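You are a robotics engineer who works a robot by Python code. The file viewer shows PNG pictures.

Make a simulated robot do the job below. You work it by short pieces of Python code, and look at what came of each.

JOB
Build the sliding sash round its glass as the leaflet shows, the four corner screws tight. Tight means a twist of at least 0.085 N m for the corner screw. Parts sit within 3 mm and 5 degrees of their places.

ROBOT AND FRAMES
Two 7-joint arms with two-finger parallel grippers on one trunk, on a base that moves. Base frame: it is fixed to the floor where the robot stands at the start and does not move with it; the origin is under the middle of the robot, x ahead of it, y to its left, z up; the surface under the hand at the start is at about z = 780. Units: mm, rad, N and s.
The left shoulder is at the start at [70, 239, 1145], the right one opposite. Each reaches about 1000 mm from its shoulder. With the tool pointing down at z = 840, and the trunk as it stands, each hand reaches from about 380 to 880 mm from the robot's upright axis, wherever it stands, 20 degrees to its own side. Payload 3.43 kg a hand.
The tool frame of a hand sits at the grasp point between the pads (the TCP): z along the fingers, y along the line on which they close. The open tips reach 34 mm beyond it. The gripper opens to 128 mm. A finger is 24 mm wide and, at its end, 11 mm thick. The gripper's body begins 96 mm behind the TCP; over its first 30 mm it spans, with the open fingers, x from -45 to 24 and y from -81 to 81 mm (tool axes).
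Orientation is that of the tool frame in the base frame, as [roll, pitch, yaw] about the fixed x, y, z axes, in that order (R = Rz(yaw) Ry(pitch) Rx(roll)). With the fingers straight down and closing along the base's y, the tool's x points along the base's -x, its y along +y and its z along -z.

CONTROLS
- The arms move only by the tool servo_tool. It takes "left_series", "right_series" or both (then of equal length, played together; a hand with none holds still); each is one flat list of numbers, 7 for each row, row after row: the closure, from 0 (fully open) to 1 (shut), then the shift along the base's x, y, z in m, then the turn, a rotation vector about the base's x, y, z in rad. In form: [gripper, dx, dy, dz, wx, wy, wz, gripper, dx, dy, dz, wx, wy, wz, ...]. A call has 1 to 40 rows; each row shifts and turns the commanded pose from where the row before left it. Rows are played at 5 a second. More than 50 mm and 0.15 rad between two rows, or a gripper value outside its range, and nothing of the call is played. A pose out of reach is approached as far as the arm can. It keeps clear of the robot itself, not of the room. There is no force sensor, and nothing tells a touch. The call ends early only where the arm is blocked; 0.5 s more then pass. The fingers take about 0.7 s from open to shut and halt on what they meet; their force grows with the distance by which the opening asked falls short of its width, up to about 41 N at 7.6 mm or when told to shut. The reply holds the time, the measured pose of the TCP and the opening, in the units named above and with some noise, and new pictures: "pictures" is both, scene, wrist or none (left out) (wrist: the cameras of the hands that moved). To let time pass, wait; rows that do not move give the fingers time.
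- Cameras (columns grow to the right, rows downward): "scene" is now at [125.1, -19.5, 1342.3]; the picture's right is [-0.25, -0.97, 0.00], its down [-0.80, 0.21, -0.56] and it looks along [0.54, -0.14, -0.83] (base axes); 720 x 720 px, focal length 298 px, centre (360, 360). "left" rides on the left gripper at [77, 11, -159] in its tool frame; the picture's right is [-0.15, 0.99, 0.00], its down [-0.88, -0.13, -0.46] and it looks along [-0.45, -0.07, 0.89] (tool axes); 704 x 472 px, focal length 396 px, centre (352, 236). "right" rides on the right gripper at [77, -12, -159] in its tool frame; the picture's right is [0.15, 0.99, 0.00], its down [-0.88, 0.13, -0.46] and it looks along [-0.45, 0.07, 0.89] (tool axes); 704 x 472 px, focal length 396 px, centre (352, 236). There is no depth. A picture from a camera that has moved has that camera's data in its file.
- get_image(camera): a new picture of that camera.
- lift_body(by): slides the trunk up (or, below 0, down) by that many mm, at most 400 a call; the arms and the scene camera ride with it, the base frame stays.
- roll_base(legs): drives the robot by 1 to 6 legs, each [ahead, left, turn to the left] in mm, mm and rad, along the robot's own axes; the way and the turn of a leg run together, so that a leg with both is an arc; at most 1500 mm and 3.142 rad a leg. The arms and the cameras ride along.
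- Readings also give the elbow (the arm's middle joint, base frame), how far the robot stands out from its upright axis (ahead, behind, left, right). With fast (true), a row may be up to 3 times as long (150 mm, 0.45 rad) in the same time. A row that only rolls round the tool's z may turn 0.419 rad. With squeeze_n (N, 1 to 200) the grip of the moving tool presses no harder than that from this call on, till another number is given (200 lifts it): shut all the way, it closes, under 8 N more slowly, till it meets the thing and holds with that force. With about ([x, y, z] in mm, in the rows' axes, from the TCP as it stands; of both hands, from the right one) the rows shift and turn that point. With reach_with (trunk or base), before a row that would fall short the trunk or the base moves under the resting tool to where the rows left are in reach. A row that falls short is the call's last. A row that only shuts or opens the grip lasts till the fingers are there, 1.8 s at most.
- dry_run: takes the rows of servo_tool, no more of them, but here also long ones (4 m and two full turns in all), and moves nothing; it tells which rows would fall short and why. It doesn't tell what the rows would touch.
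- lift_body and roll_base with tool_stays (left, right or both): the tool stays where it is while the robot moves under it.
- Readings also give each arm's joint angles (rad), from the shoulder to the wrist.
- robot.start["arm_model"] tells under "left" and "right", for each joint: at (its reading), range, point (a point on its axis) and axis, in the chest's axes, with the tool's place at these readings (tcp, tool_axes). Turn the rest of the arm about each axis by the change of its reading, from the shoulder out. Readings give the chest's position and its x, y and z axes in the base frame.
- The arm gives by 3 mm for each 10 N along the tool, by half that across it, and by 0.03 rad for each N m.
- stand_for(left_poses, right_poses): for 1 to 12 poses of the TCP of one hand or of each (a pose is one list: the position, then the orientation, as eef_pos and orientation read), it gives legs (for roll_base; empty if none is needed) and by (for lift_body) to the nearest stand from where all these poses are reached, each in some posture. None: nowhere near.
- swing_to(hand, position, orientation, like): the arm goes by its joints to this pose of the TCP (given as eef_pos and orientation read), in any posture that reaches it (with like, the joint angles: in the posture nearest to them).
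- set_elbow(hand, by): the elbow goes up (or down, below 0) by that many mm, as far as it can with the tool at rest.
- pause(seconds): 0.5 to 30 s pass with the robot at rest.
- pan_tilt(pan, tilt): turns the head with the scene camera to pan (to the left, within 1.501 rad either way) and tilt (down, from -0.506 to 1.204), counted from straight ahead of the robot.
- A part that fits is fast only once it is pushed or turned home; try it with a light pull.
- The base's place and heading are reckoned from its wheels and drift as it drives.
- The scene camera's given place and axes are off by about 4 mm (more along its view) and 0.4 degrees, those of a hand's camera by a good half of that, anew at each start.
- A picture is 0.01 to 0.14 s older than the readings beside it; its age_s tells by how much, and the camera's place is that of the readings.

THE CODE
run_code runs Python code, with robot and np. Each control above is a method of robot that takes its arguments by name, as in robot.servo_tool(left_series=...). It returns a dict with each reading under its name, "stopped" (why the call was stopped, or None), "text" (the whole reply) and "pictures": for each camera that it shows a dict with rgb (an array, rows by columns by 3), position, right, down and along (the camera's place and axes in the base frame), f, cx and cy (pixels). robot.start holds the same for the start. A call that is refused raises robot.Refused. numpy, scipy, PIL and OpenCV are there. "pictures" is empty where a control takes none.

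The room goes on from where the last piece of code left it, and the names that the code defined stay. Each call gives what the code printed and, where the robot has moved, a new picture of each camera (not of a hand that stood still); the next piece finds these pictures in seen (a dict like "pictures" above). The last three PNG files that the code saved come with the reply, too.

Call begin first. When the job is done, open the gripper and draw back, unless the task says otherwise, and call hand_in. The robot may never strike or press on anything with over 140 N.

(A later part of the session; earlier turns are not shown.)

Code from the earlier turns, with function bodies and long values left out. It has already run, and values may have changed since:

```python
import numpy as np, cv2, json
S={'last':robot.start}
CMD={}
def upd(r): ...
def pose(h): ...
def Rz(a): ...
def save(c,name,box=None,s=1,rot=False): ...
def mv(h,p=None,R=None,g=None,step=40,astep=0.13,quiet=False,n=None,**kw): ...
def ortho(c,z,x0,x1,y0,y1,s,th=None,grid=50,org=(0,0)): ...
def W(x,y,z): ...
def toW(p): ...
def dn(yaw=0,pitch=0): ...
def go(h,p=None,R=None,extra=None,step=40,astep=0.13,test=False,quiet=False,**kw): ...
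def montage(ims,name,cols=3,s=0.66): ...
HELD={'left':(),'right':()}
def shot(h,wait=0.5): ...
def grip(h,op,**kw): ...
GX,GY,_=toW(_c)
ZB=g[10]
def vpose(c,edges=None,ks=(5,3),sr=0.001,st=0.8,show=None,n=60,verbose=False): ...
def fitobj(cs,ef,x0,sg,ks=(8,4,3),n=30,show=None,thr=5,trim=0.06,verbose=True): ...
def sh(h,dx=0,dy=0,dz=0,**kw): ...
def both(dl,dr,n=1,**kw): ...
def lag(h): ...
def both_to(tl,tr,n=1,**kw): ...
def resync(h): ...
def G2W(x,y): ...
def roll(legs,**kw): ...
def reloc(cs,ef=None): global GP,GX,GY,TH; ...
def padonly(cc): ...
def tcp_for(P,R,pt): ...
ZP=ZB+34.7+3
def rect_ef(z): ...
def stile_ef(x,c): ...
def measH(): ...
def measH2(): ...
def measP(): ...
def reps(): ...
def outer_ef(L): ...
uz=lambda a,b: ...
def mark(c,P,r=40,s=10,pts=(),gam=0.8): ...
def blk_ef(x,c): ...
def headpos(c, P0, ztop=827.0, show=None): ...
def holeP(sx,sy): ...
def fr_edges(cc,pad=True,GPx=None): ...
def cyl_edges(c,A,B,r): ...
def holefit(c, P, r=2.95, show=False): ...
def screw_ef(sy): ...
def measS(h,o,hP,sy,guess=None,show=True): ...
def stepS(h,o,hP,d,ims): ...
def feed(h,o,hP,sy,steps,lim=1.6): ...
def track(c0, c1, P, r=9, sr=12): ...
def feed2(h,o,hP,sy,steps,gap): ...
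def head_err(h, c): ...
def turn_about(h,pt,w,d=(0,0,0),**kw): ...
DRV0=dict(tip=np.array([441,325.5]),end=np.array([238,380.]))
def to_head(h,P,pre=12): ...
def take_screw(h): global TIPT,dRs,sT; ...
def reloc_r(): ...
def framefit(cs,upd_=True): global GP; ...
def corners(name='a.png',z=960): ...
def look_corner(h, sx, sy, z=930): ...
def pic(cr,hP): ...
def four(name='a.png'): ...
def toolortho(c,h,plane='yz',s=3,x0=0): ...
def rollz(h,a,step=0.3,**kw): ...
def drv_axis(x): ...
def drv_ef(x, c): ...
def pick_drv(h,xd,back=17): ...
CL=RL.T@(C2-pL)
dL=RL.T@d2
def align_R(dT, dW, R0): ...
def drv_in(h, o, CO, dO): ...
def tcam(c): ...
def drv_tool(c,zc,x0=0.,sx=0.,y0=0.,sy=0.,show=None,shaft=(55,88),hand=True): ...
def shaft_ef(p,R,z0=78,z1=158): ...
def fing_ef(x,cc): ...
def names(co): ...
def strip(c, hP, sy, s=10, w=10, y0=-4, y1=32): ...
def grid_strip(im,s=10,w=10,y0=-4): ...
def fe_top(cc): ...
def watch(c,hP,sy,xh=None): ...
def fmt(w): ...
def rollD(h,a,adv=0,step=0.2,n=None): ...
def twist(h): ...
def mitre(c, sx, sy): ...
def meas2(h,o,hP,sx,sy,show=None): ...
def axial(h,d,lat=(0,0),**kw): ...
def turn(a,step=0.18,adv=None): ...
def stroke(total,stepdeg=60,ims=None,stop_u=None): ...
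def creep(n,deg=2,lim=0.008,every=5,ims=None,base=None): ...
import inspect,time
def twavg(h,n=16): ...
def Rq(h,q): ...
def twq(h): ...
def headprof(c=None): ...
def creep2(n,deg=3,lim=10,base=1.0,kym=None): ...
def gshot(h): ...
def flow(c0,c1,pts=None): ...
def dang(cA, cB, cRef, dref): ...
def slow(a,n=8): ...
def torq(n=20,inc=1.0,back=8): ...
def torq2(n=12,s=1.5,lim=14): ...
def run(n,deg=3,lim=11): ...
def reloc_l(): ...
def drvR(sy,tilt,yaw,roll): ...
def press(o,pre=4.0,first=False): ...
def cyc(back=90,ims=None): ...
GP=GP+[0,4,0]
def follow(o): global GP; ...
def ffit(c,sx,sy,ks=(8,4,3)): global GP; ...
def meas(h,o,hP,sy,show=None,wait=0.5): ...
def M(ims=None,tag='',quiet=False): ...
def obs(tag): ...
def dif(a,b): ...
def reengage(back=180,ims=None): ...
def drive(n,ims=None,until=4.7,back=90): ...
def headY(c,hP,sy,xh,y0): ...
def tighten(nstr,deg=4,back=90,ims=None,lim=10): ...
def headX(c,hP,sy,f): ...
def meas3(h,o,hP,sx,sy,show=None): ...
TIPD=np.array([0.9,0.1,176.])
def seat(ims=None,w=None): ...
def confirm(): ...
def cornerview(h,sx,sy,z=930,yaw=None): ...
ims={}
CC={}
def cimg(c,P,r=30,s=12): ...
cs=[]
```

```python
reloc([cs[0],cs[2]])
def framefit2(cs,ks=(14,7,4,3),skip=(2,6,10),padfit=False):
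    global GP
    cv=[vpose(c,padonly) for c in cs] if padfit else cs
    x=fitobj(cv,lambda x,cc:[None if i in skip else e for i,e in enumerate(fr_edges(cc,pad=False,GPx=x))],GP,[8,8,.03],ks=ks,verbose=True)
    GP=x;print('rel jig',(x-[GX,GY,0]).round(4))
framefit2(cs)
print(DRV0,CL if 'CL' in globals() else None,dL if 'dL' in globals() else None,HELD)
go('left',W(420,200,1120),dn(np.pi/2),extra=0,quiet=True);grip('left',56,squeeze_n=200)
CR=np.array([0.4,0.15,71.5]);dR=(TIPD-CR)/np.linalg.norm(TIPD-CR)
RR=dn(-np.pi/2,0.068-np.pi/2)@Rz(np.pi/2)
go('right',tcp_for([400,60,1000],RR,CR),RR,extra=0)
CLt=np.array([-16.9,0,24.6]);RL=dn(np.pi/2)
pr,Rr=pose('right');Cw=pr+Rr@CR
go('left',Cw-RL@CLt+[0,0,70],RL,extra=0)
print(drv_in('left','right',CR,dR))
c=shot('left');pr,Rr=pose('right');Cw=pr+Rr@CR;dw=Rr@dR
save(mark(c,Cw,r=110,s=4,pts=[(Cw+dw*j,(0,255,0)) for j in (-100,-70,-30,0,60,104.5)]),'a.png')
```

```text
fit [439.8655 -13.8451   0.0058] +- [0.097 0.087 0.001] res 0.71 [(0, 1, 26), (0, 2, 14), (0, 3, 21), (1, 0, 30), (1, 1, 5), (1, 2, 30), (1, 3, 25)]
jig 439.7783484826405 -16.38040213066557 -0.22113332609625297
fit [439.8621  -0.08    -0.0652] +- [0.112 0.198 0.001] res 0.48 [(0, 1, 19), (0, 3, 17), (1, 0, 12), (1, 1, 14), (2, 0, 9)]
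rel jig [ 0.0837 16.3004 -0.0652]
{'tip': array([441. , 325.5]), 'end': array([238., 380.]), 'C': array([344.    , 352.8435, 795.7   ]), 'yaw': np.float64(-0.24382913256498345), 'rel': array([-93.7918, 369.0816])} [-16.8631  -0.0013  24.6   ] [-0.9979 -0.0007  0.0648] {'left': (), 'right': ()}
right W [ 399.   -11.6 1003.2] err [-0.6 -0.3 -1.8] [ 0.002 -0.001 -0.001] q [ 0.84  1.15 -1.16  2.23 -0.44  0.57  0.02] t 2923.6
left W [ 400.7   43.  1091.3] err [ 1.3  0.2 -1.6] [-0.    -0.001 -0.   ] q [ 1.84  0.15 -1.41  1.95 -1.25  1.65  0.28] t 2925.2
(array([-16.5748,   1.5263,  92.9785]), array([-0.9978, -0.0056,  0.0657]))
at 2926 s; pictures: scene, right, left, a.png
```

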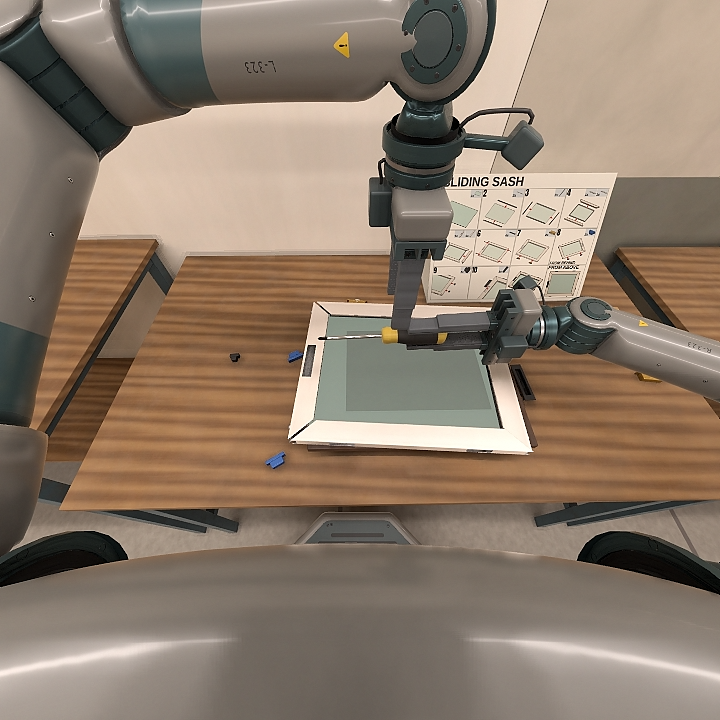

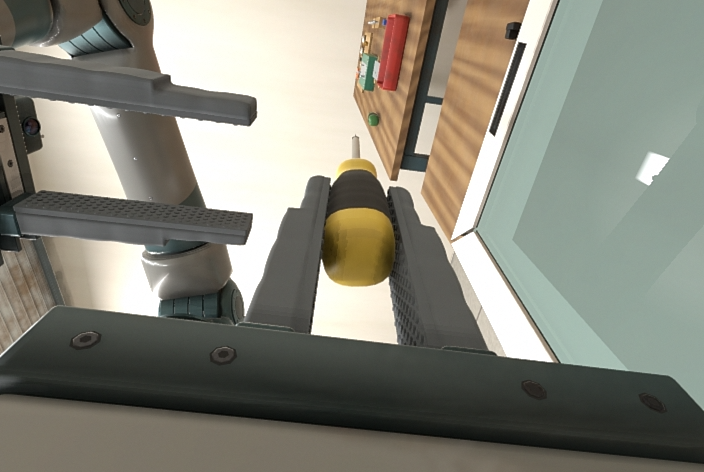

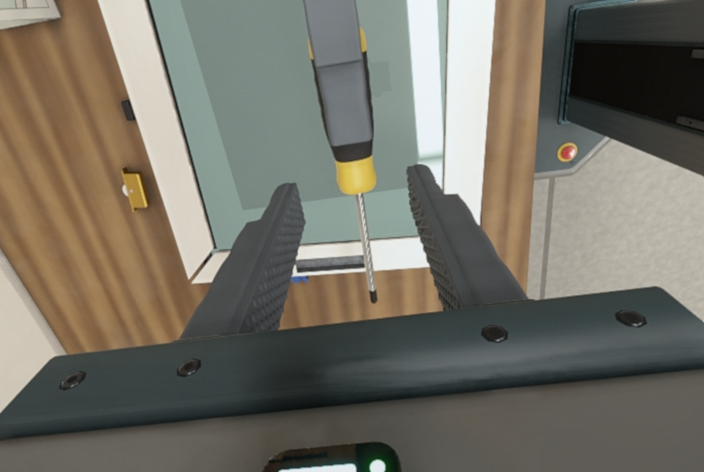

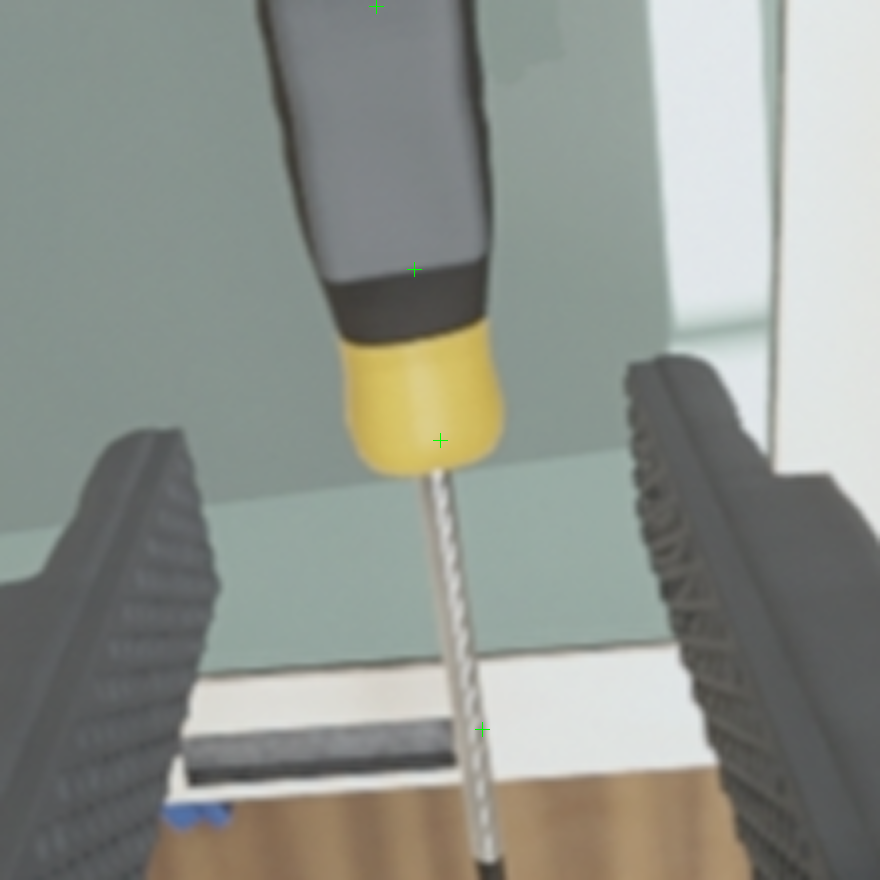

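```python
sh('left',0,0,-45,quiet=True,step=20);print(drv_in('left','right',CR,dR))
Ci,di=drv_in('left','right',CR,dR)
sh('left',0,0,-(Ci[2]-24.6),quiet=True,step=8);Ci,di=drv_in('left','right',CR,dR);print(Ci,di)
c=shot('left');pr,Rr=pose('right');Cw=pr+Rr@CR;dw=Rr@dR
a_=mark(c,Cw,r=110,s=3,pts=[(Cw+dw*j,(0,255,0)) for j in (-30,0,60)]);cr=shot('right',0)
save(np.hstack([a_,mark(cr,Cw,r=110,s=3,pts=[(Cw,(0,255,0))])]),'a.png')
```

```text
(array([-17.4023,   2.5979,  49.3605]), array([-0.9979, -0.0056,  0.0647]))
[-18.1212   0.1589  24.5614] [-0.9979 -0.0057  0.0647]
at 2933 s; pictures: scene, left, a.png
```

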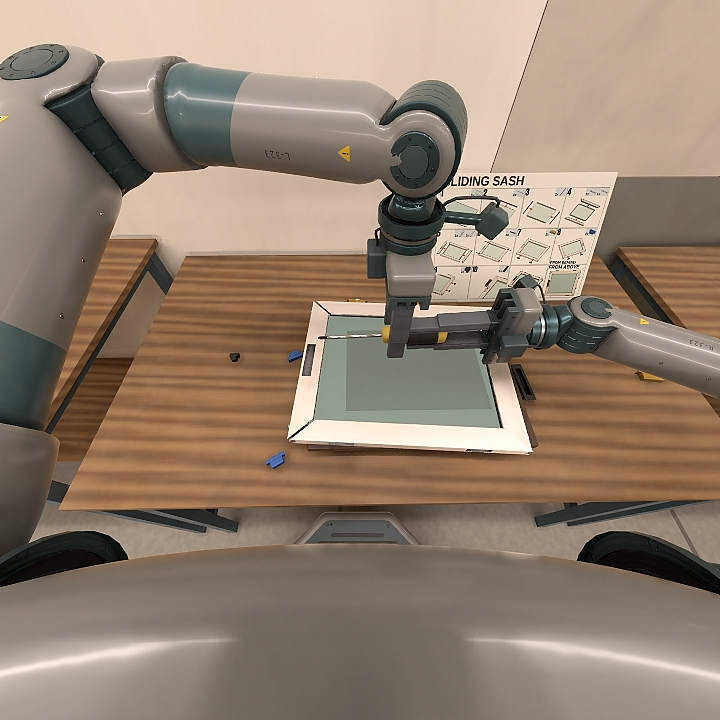

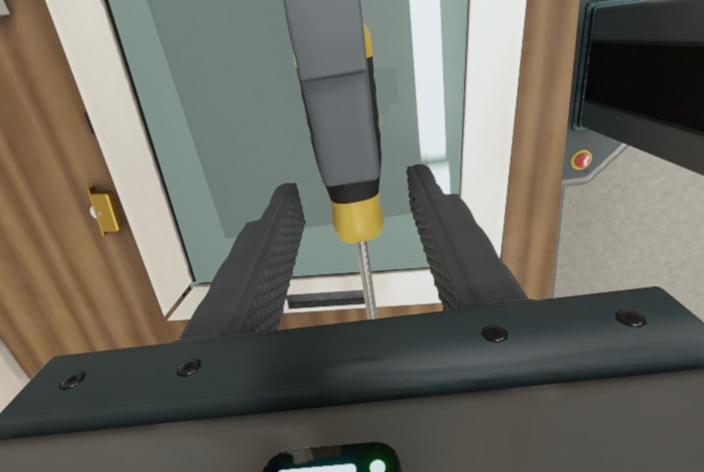

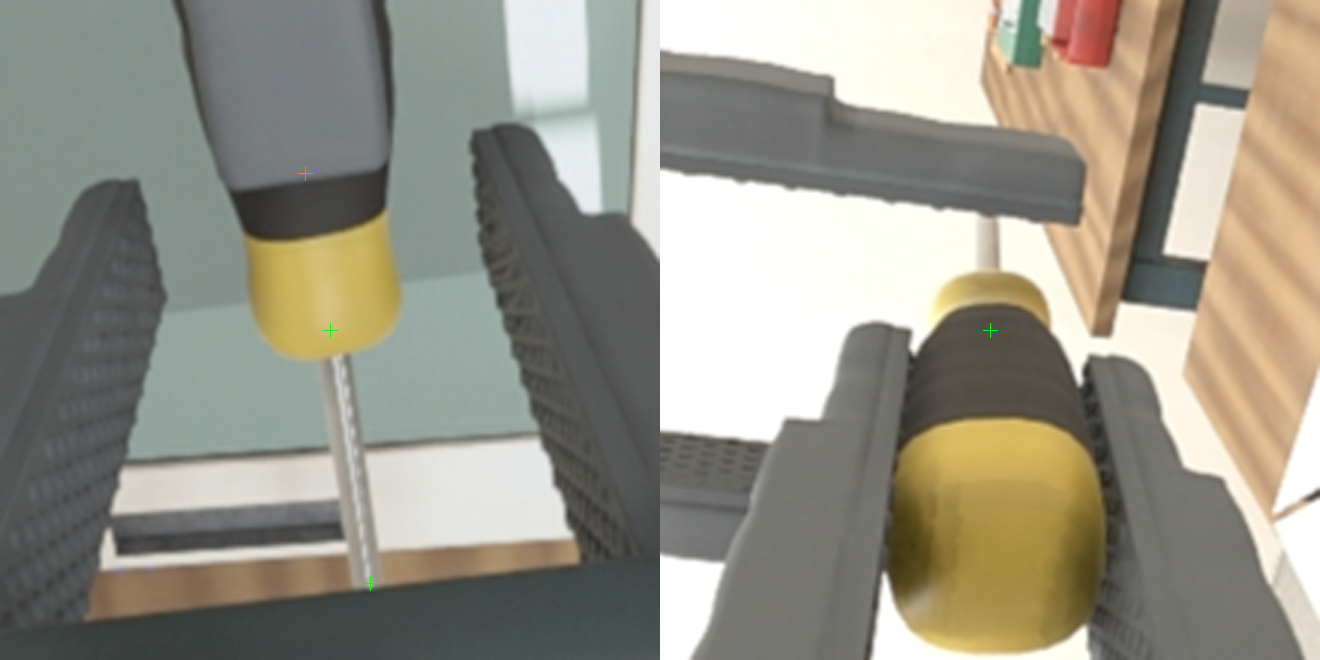

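```python
op=grip('left',0,squeeze_n=35);upd(robot.pause(seconds=0.7));op=S['last']['left_opening'];print(op)
assert 17<op<28
CL,dL=drv_in('left','right',CR,dR);print(CL,dL)
c1=shot('left',0)
grip('right',56);upd(robot.pause(seconds=0.5))
p,R=CMD['right'];mv('right',p-R[:,2]*85,step=25)
c2=shot('left');print(S['last']['left_opening']);montage([c1,c2],'a.png',cols=2,s=1)
```

```text
27.3
[-18.2114  -0.5082  24.1064] [-0.9979 -0.0049  0.0647]
right at [ 369.7 -181.8 1007.9] err [ 0.9 -0.4 -2.9] [ 0.003 -0.002 -0.002] open 55.6 t 2941.0
27.3
at 2941 s; pictures: scene, right, left, a.png
```

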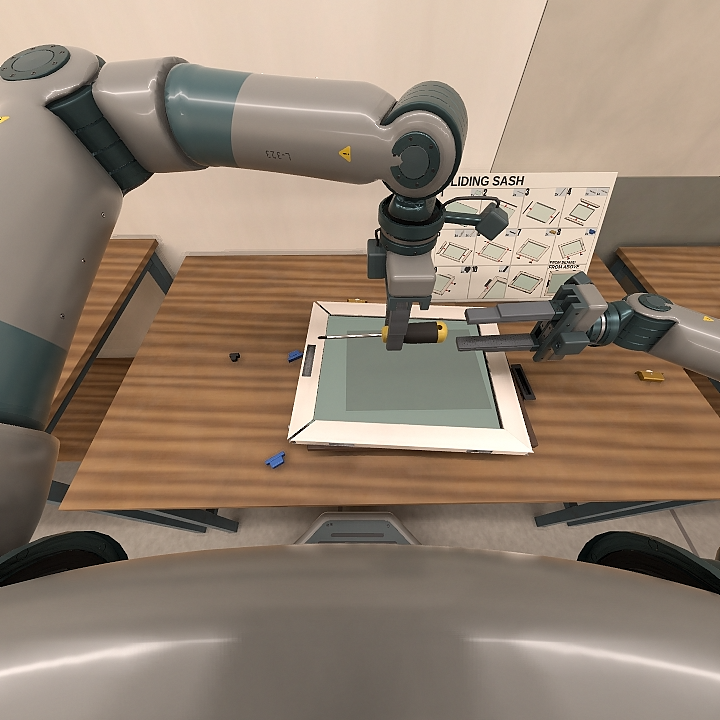

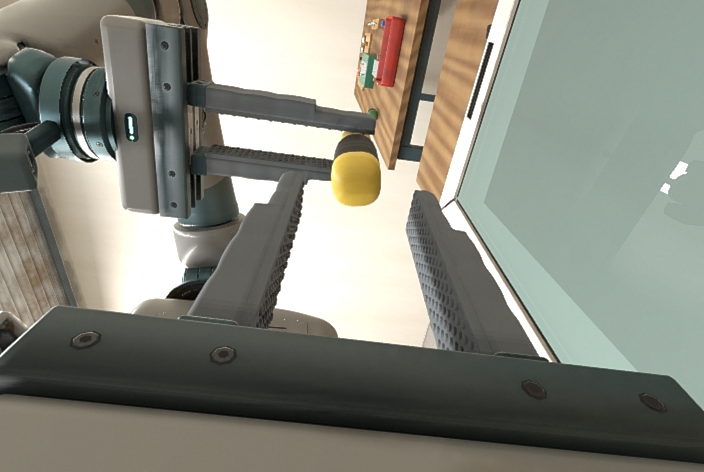

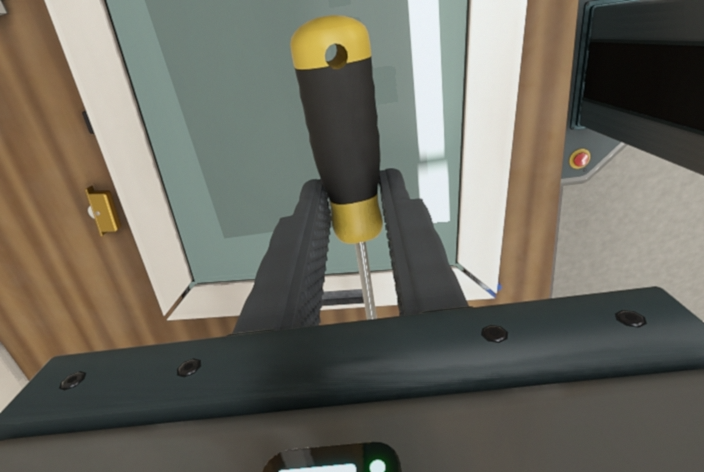

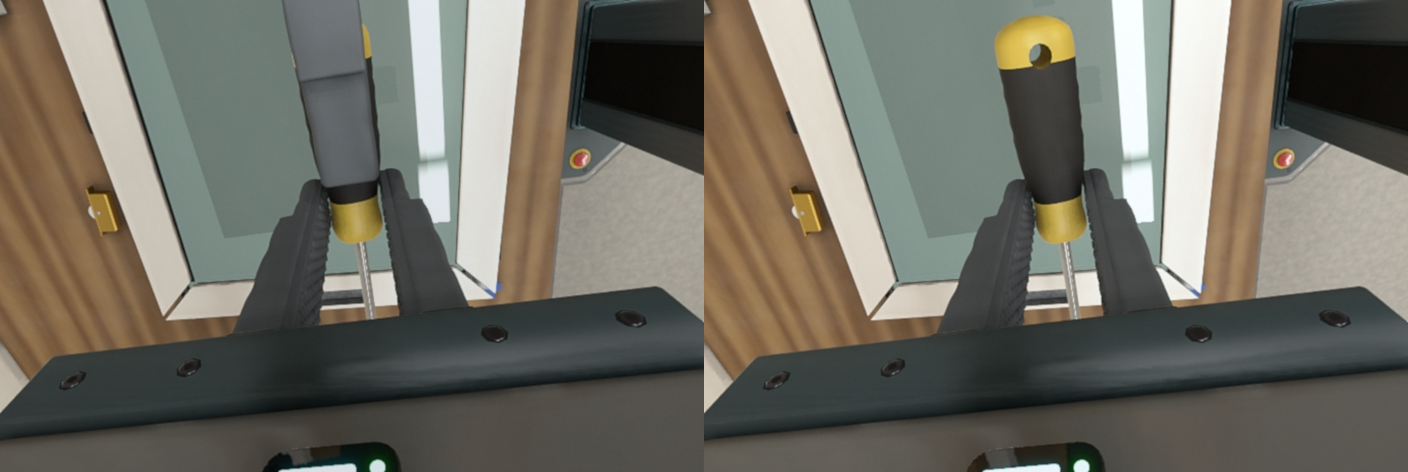

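```python
go('right',W(400,-120,1040),dn(-0.6),extra=0)
Rl=dn(-0.244);go('left',W(430,330,1010),Rl,extra=0)
Ct=np.array([372,346,793.1]);pT=W(*Ct)-Rl@CL;print(toW(pT))
go('left',pT+W(30,0,55),Rl,extra=0,quiet=True);go('left',pT+[0,0,12],Rl,extra=0,step=15)
e=pose('left')[0]-CMD['left'][0]
mv('left',pT-[0,0,e[2]]+[0,0,1.0],step=5);c1=shot('left')
grip('left',56,squeeze_n=200);c2=shot('left')
sh('left',0,0,40,step=15,quiet=True);c3=shot('left');montage([c1,c2,c3],'a.png',cols=3,s=0.66)
```

```text
right W [ 401.1 -121.2 1039.2] err [ 1.1 -1.2 -0.8] [ 0.005 -0.002  0.003] q [ 1.58  0.86 -1.23  2.33 -1.33  1.82 -1.07] t 2950.6
left W [ 431.3  329.7 1008.9] err [ 1.3 -0.3 -1.1] [0.001 0.002 0.001] q [ 1.61  0.88 -1.36  2.28 -1.4   1.74 -1.95] t 2953.9
[354.4509 350.8928 817.2064]
left W [355.  351.1 830.2] err [0.6 0.2 1. ] [-0.     0.001  0.002] q [ 1.23  0.99 -1.57  2.48 -1.91  1.54 -1.87] t 2957.1
left at [422.9 263.3 818.2] err [ 0.1 -1.3  1. ] [-0.001  0.003  0.003] open 27.2 t 2958.0
at 2961 s; pictures: scene, right, left, a.png
```

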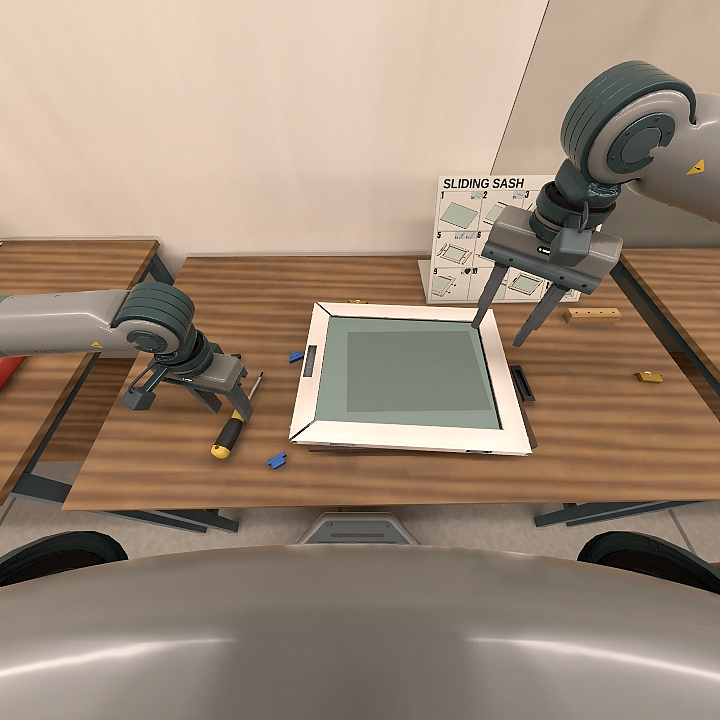

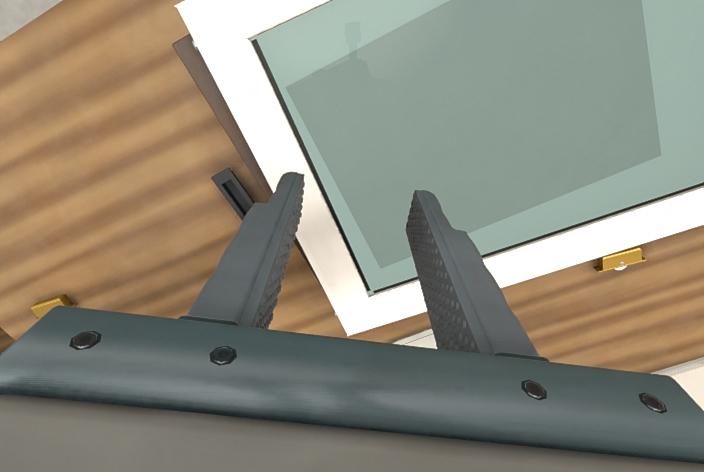

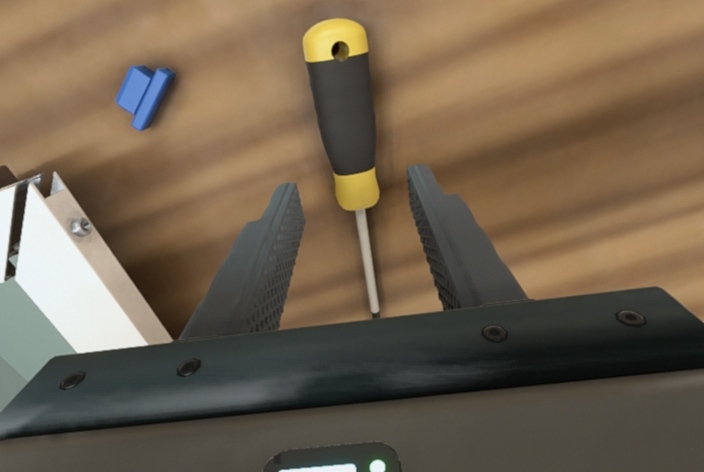

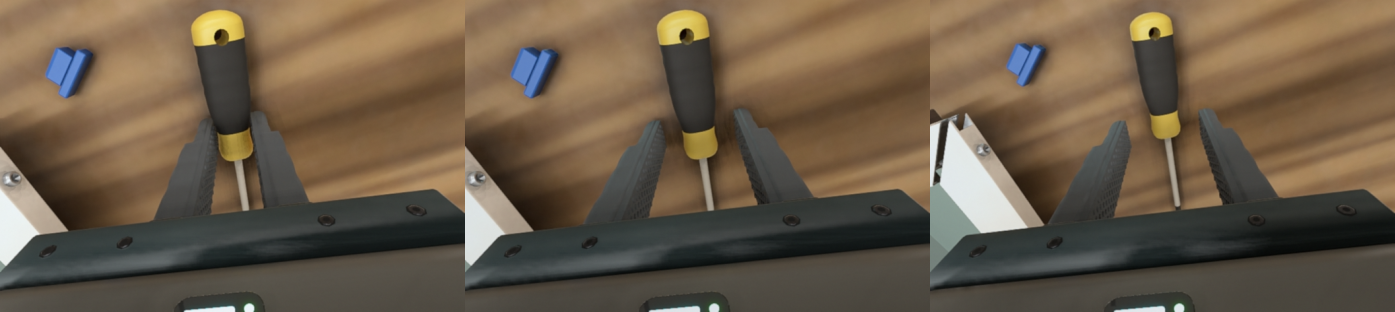

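```python
go('left',W(430,300,960),dn(0.8),extra=0,quiet=True);grip('left',0,squeeze_n=200);grip('right',0,squeeze_n=200)
go('left',W(440,250,960),dn(np.pi/2,-0.15),extra=0,quiet=True)
go('right',W(440,-230,980),dn(-np.pi/2,-0.15),extra=0,quiet=True)
cl=shot('left');cr=shot('right',0)
framefit2([cl,cr],ks=(10,6,4,3))
def stileL(c):
    def ef(x,cc):
        E=fr_edges(cc,pad=False,GPx=np.r_[GP[0],x]);return [E[10],E[2]]
    return fitobj([c],ef,[GP[1]+5,GP[2]],[6,.02],ks=(10,5,3))
xs=stileL(cl);print('left stile out by',xs-GP[1:])
save(ortho(cl,ZB+18,250,630,120,280,4,grid=20),'a.png')
```

```text
fit [439.4839  -1.0726  -0.0676] +- [0.151 0.071 0.001] res 0.45 [(0, 1, 5), (0, 3, 3), (1, 0, 30), (1, 1, 9), (1, 8, 30)]
rel jig [-0.2945 15.3079 -0.0676]
fit [ 3.5316 -0.0701] +- [0.059 0.001] res 0.13 [(0, 0, 30), (0, 1, 29)]
left stile out by [ 4.6042 -0.0024]
at 2974 s; pictures: scene, right, left, a.png
```

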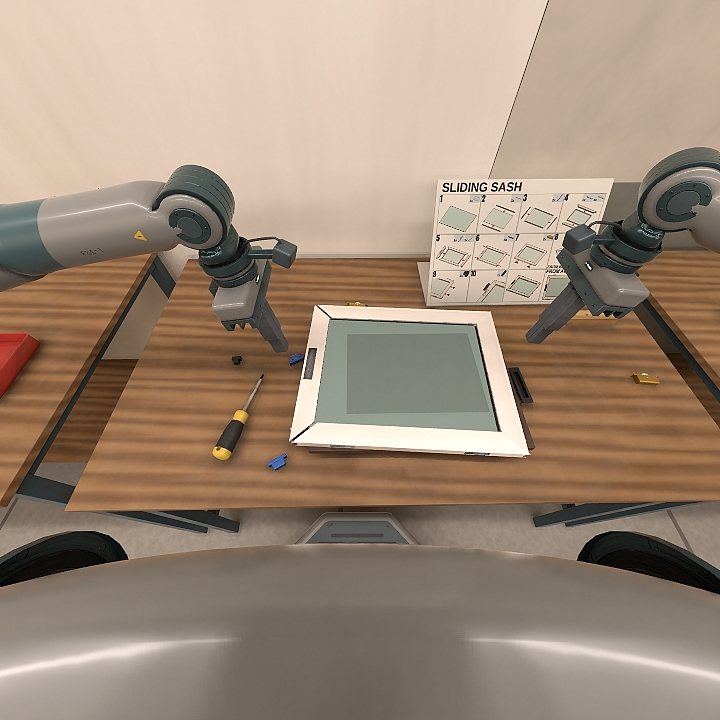

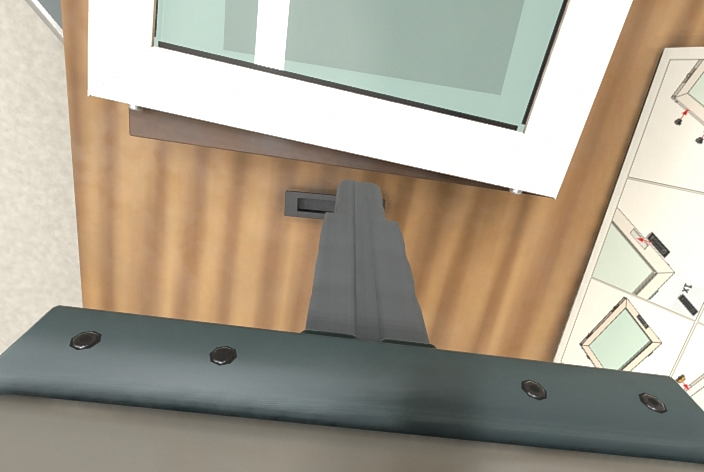

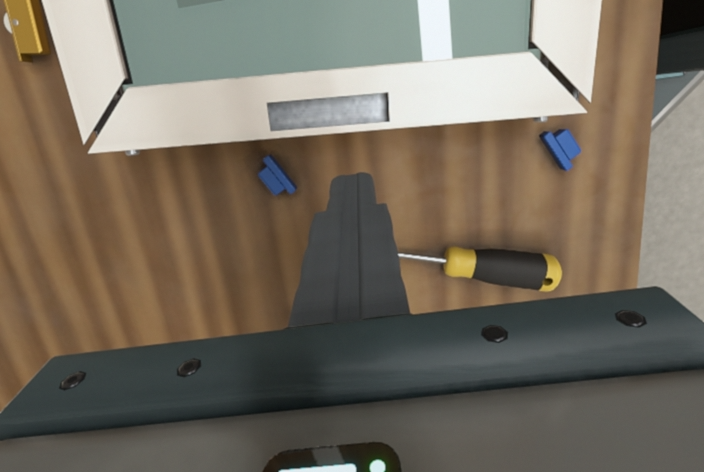

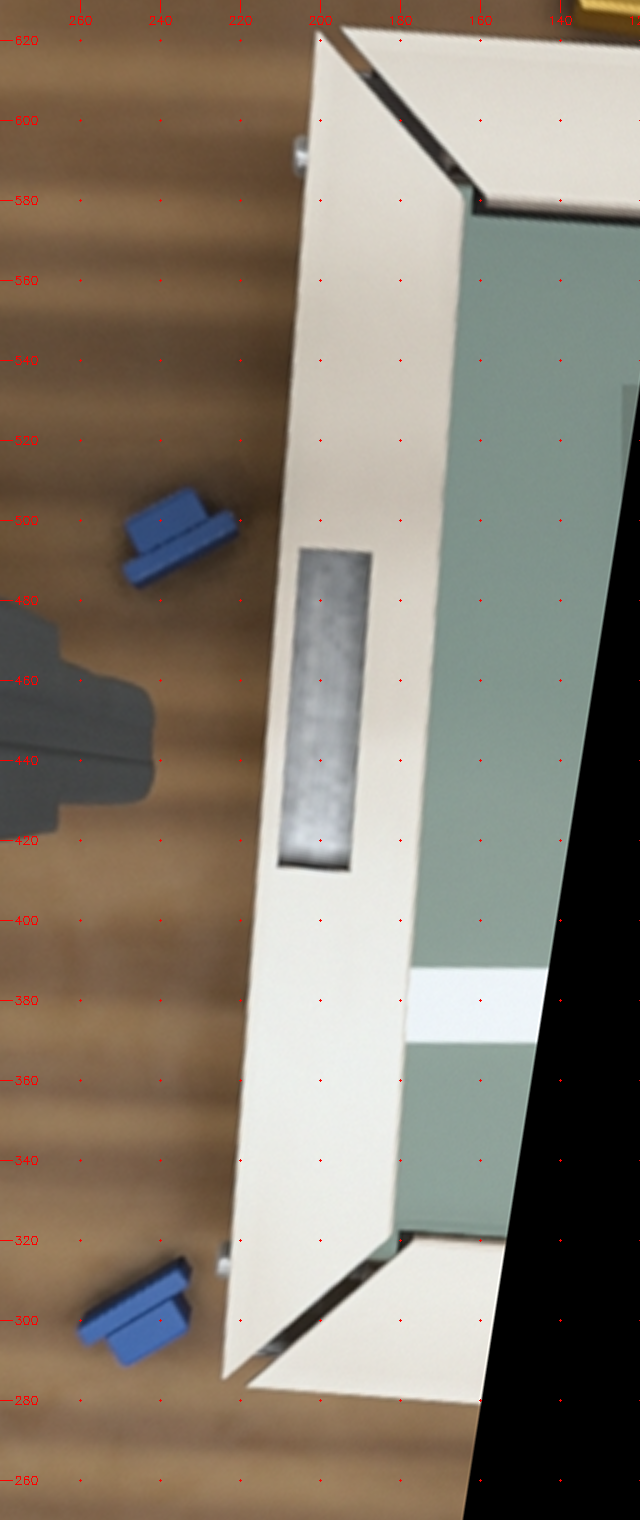

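```python
RLp=dn(np.pi/2);RRp=dn(-np.pi/2)
pl=G2W(-100,214.5+12+7);prr=np.array([GX+90,GY-209.9-12-1.5])
go('left',W(*pl,915),RLp,extra=0,quiet=True);go('right',W(*prr,915),RRp,extra=0,quiet=True)
el=toW(pose('left')[0]-CMD['left'][0]);er=toW(pose('right')[0]-CMD['right'][0]);print(el,er)
go('left',W(*pl,ZP-el[2]+0.5),RLp,extra=0,step=15);go('right',W(*prr,ZP-er[2]+0.5),RRp,extra=0,step=15)
ytar=GY+209.9+12+4
sh('left',0,ytar-pl[1],0,step=3);print(lag('left'),lag('right'))
cl=shot('left');cr=shot('right',0)
```

```text
[ 0.673  -1.5591  0.3   ] [-1.8562 -1.7079 -1.8   ]
left W [356.  237.5 877.1] err [ 0.5 -1.2 -0.3] [ 0.     0.002 -0.001] q [ 1.35  0.64 -1.54  2.46 -1.77  1.64  0.26] t 2981.7
right W [ 530.2 -239.5  879.3] err [ 0.5  0.3 -0.2] [0.003 0.004 0.001] q [ 1.32  1.   -1.4   1.9  -1.71  1.58 -0.7 ] t 2982.7
left at [393.5 128.8 877.8] err [0.7 2.4 0.4] [ 0.007  0.001 -0.001] open 0.1 t 2985.0
[0.2 2.5 0.4] [0.4 0.3 0.3]
at 2986 s; pictures: scene, right, left
```

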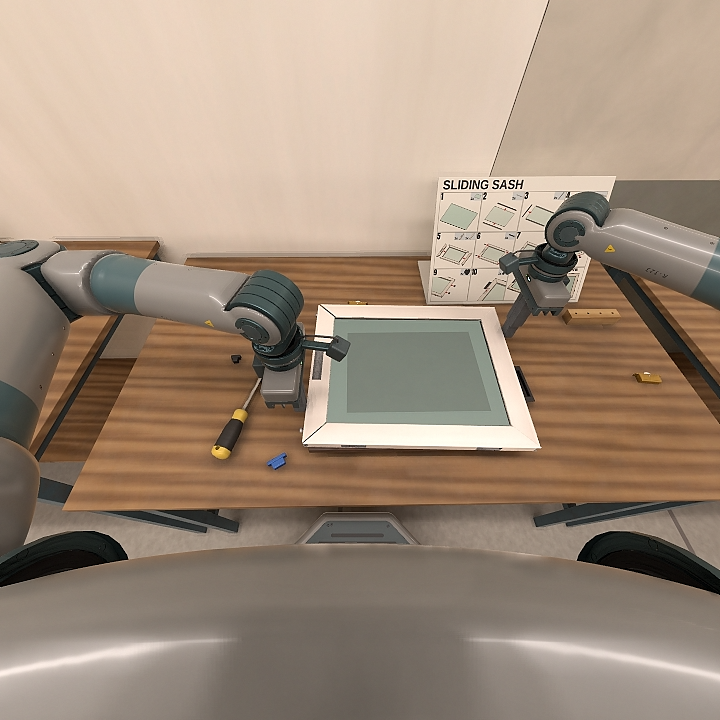

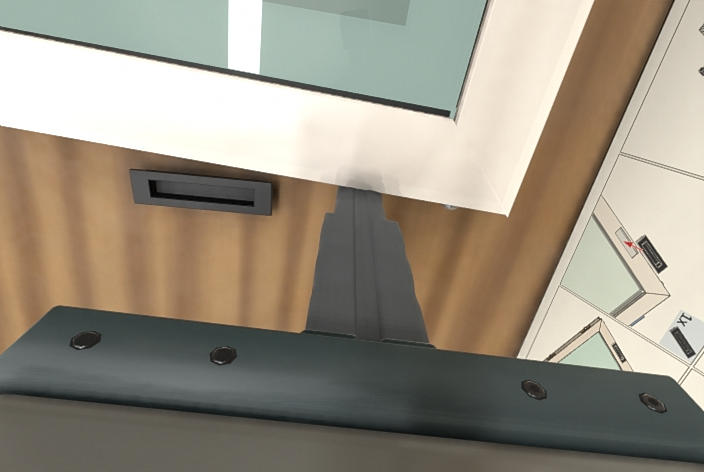

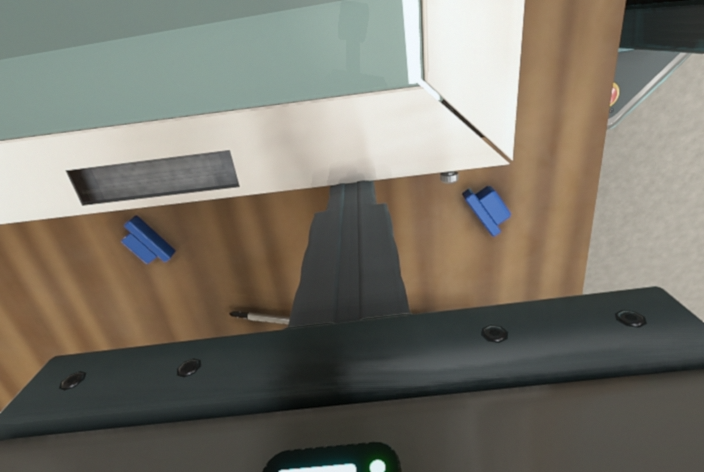

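```python
GP=np.array([GX,GY,0.0]);framefit2([cl,cr],ks=(14,8,4,3))
both(W(0,8,0),W(0,-7,0),n=2)
pl=G2W(0,209.9+5+12+5);prr=G2W(0,-209.9-12-5)
both_to((W(*pl,CMD['left'][0][2]),RLp),(W(*prr,CMD['right'][0][2]),RRp),n=5)
yl=GY+209.9+12;yr=GY-209.9-12
for d in (3,0,-3,-5.5):
    both_to((W(pl[0],yl+d,CMD['left'][0][2]),RLp),(W(prr[0],yr-d,CMD['right'][0][2]),RRp),n=3);print(d,lag('left'),lag('right'),toW(pose('left')[0]-pose('right')[0])[1]-24)
cl=shot('left');cr=shot('right',0)
```

```text
fit [442.2731 -14.8354  -0.0312] +- [0.105 0.095 0.001] res 0.29 [(0, 3, 4), (1, 0, 19), (1, 1, 6)]
rel jig [ 2.4947  1.545  -0.0312]
3 [ 0.4 -0.1  0.8] [1.4 0.1 0.5] 425.68782547195576
0 [1.  2.6 0.7] [ 1.7 -1.1  0.7] 423.4975294792997
-3 [ 1.1  2.4 -1. ] [ 1.8 -0.3 -0.3] 416.51217610912664
-5.5 [ 1.2  4.7 -1. ] [ 1.8 -2.7 -0.2] 416.21948125993015
at 2996 s; pictures: scene, right, left
```

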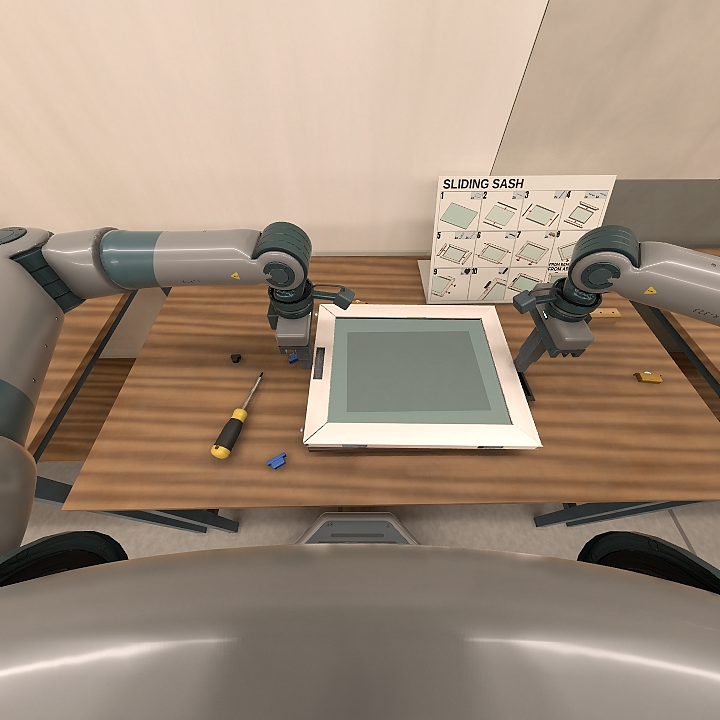

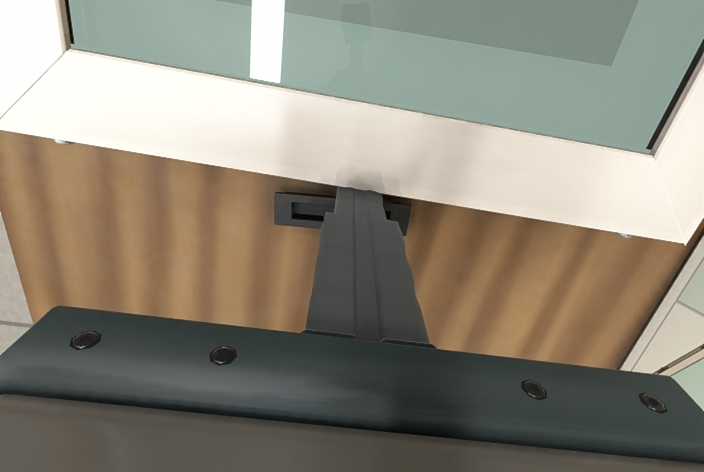

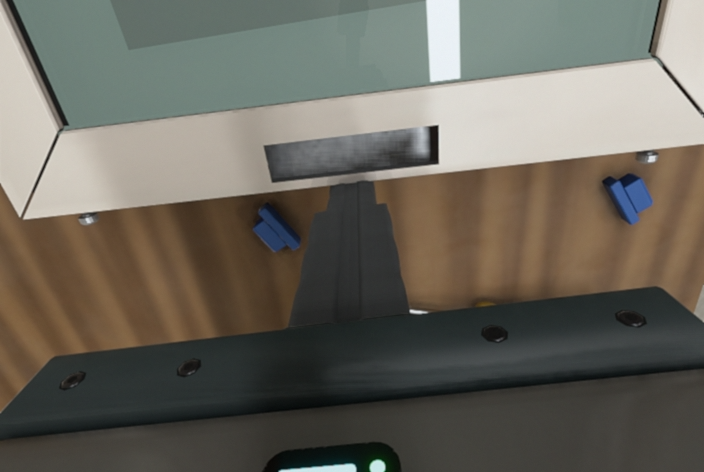

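```python
both(W(0,12,0),W(0,-12,0),n=3);both(W(0,0,70),W(0,0,90),n=3)
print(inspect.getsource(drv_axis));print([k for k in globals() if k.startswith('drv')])
print(go('left',W(400,330,1000),dn(np.pi/2),extra=0,quiet=True) is not None)
print(go('left',W(380,590,1040),dn(np.pi/2),extra=0) is not None)
go('right',W(420,100,960),dn(-0.244),extra=0,quiet=True);grip('right',56,squeeze_n=200)
go('right',W(360,345,900),dn(-0.244),extra=0);c=shot('right')
Cw=W(372,346,793.1);dw=dn(-0.244)@dL
save(mark(c,Cw,r=150,s=3,pts=[(Cw+dw*j,(0,255,0)) for j in (-101,-70,-30,0,60,104.5)]),'a.png')
```

```text
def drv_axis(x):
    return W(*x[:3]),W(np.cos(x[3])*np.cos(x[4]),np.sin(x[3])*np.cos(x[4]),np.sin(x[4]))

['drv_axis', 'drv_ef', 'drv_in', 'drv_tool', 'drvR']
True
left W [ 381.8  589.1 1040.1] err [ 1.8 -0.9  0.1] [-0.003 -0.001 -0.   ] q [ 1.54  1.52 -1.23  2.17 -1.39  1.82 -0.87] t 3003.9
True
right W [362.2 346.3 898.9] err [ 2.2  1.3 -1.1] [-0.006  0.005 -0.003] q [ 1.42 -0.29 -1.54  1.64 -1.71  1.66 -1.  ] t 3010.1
at 3011 s; pictures: scene, right, left, a.png
```

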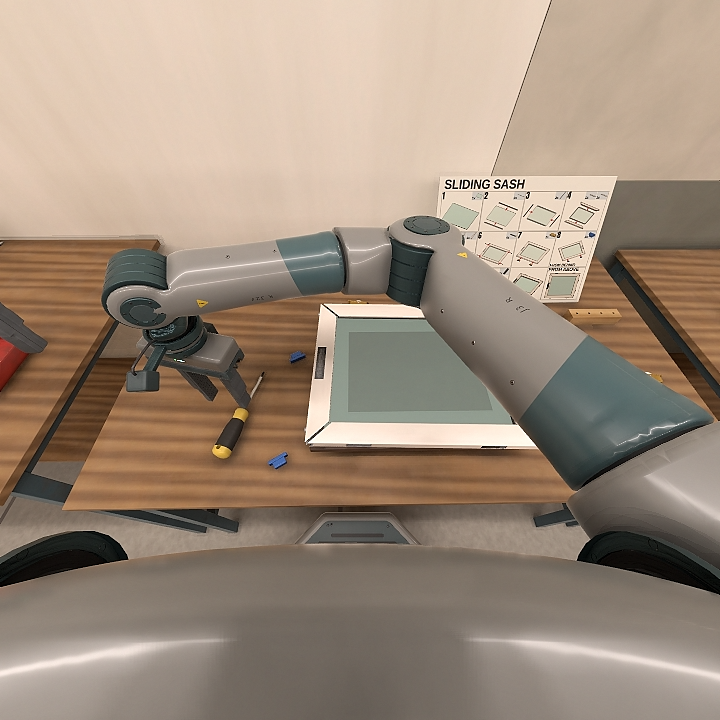

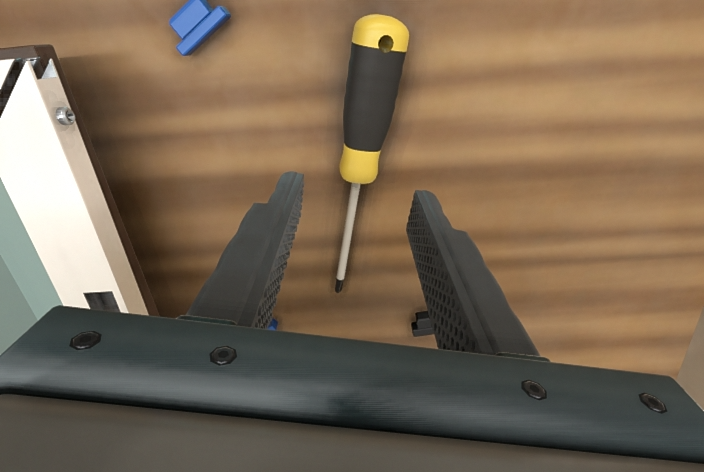

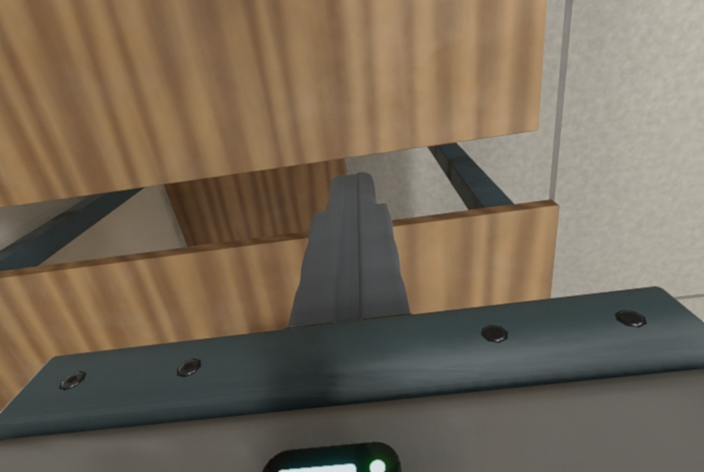

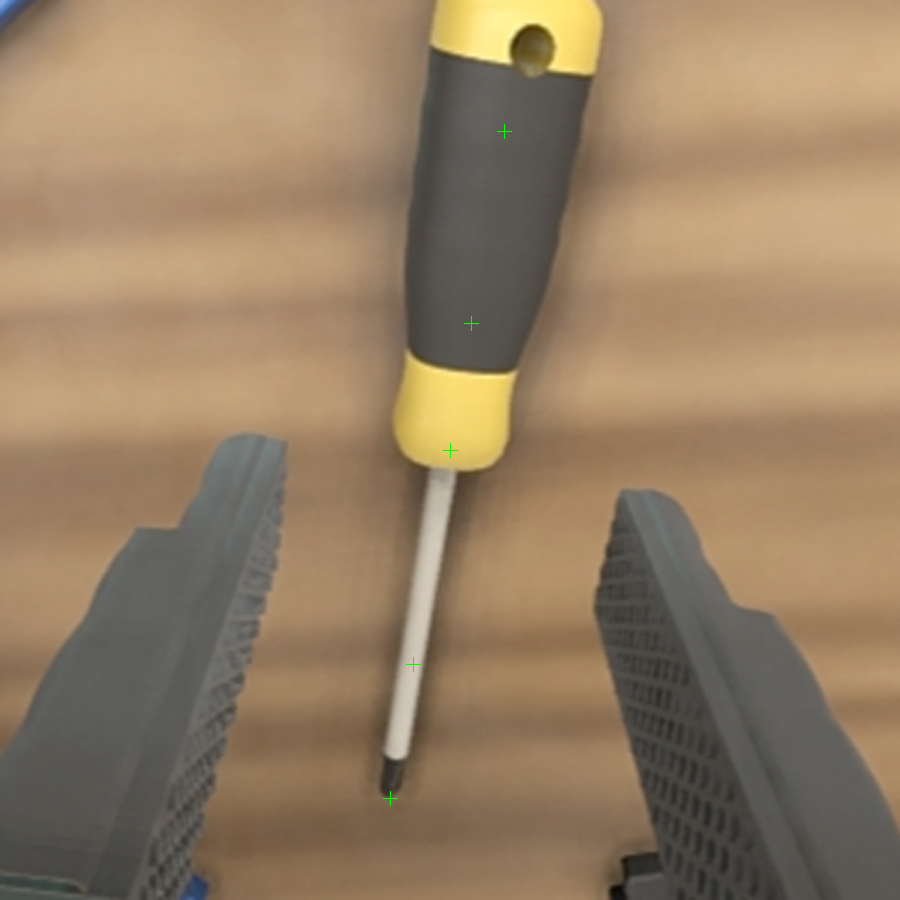

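```python
xd=np.array([372,345.6,793.1,-0.244,-0.065])
c,R=pick_drv('right',xd);print(S['last']['right_elbow'])
op=grip('right',0,squeeze_n=35);upd(robot.pause(seconds=0.6));op=S['last']['right_opening'];print(op);assert 22<op<30
pr,Rr=pose('right');C_,d_=drv_axis(xd);CR2=Rr.T@(C_-pr);dR2=Rr.T@d_;print(CR2,dR2)
CR2[1]=0;dR2[1]=0
sh('right',0,0,40,step=15,quiet=True);sh('right',0,0,120,quiet=True)
RR=dn(-np.pi/2)
go('right',tcp_for([400,80,1000],RR,CR2),RR,extra=0);c=shot('right')
pr,Rr=pose('right');Cw=pr+Rr@CR2;dw=Rr@dR2
save(mark(c,Cw,r=200,s=2,pts=[(Cw+dw*j,(0,255,0)) for j in (-101,-70,-30,0,60,104.5)]),'a.png')
```

```text
right W [355.3 350.  816.4] err [ 1.   0.7 -2.3] [-0.002  0.002 -0.   ] q [ 1.31 -0.3  -1.67  1.6  -1.82  1.56 -1.01] t 3017.7
want [355.5384 349.6983 794.2042]
[418.4, -78.6, 1068.1]
26.8
[-15.717    0.7432  23.5839] [-0.998   0.0015  0.064 ]
right W [ 401.2   95.4 1023.3] err [ 1.2 -0.3 -0.3] [0.002 0.001 0.002] q [ 1.62  0.3  -1.37  2.14 -1.41  1.72  0.26] t 3025.1
at 3026 s; pictures: scene, right, a.png
```

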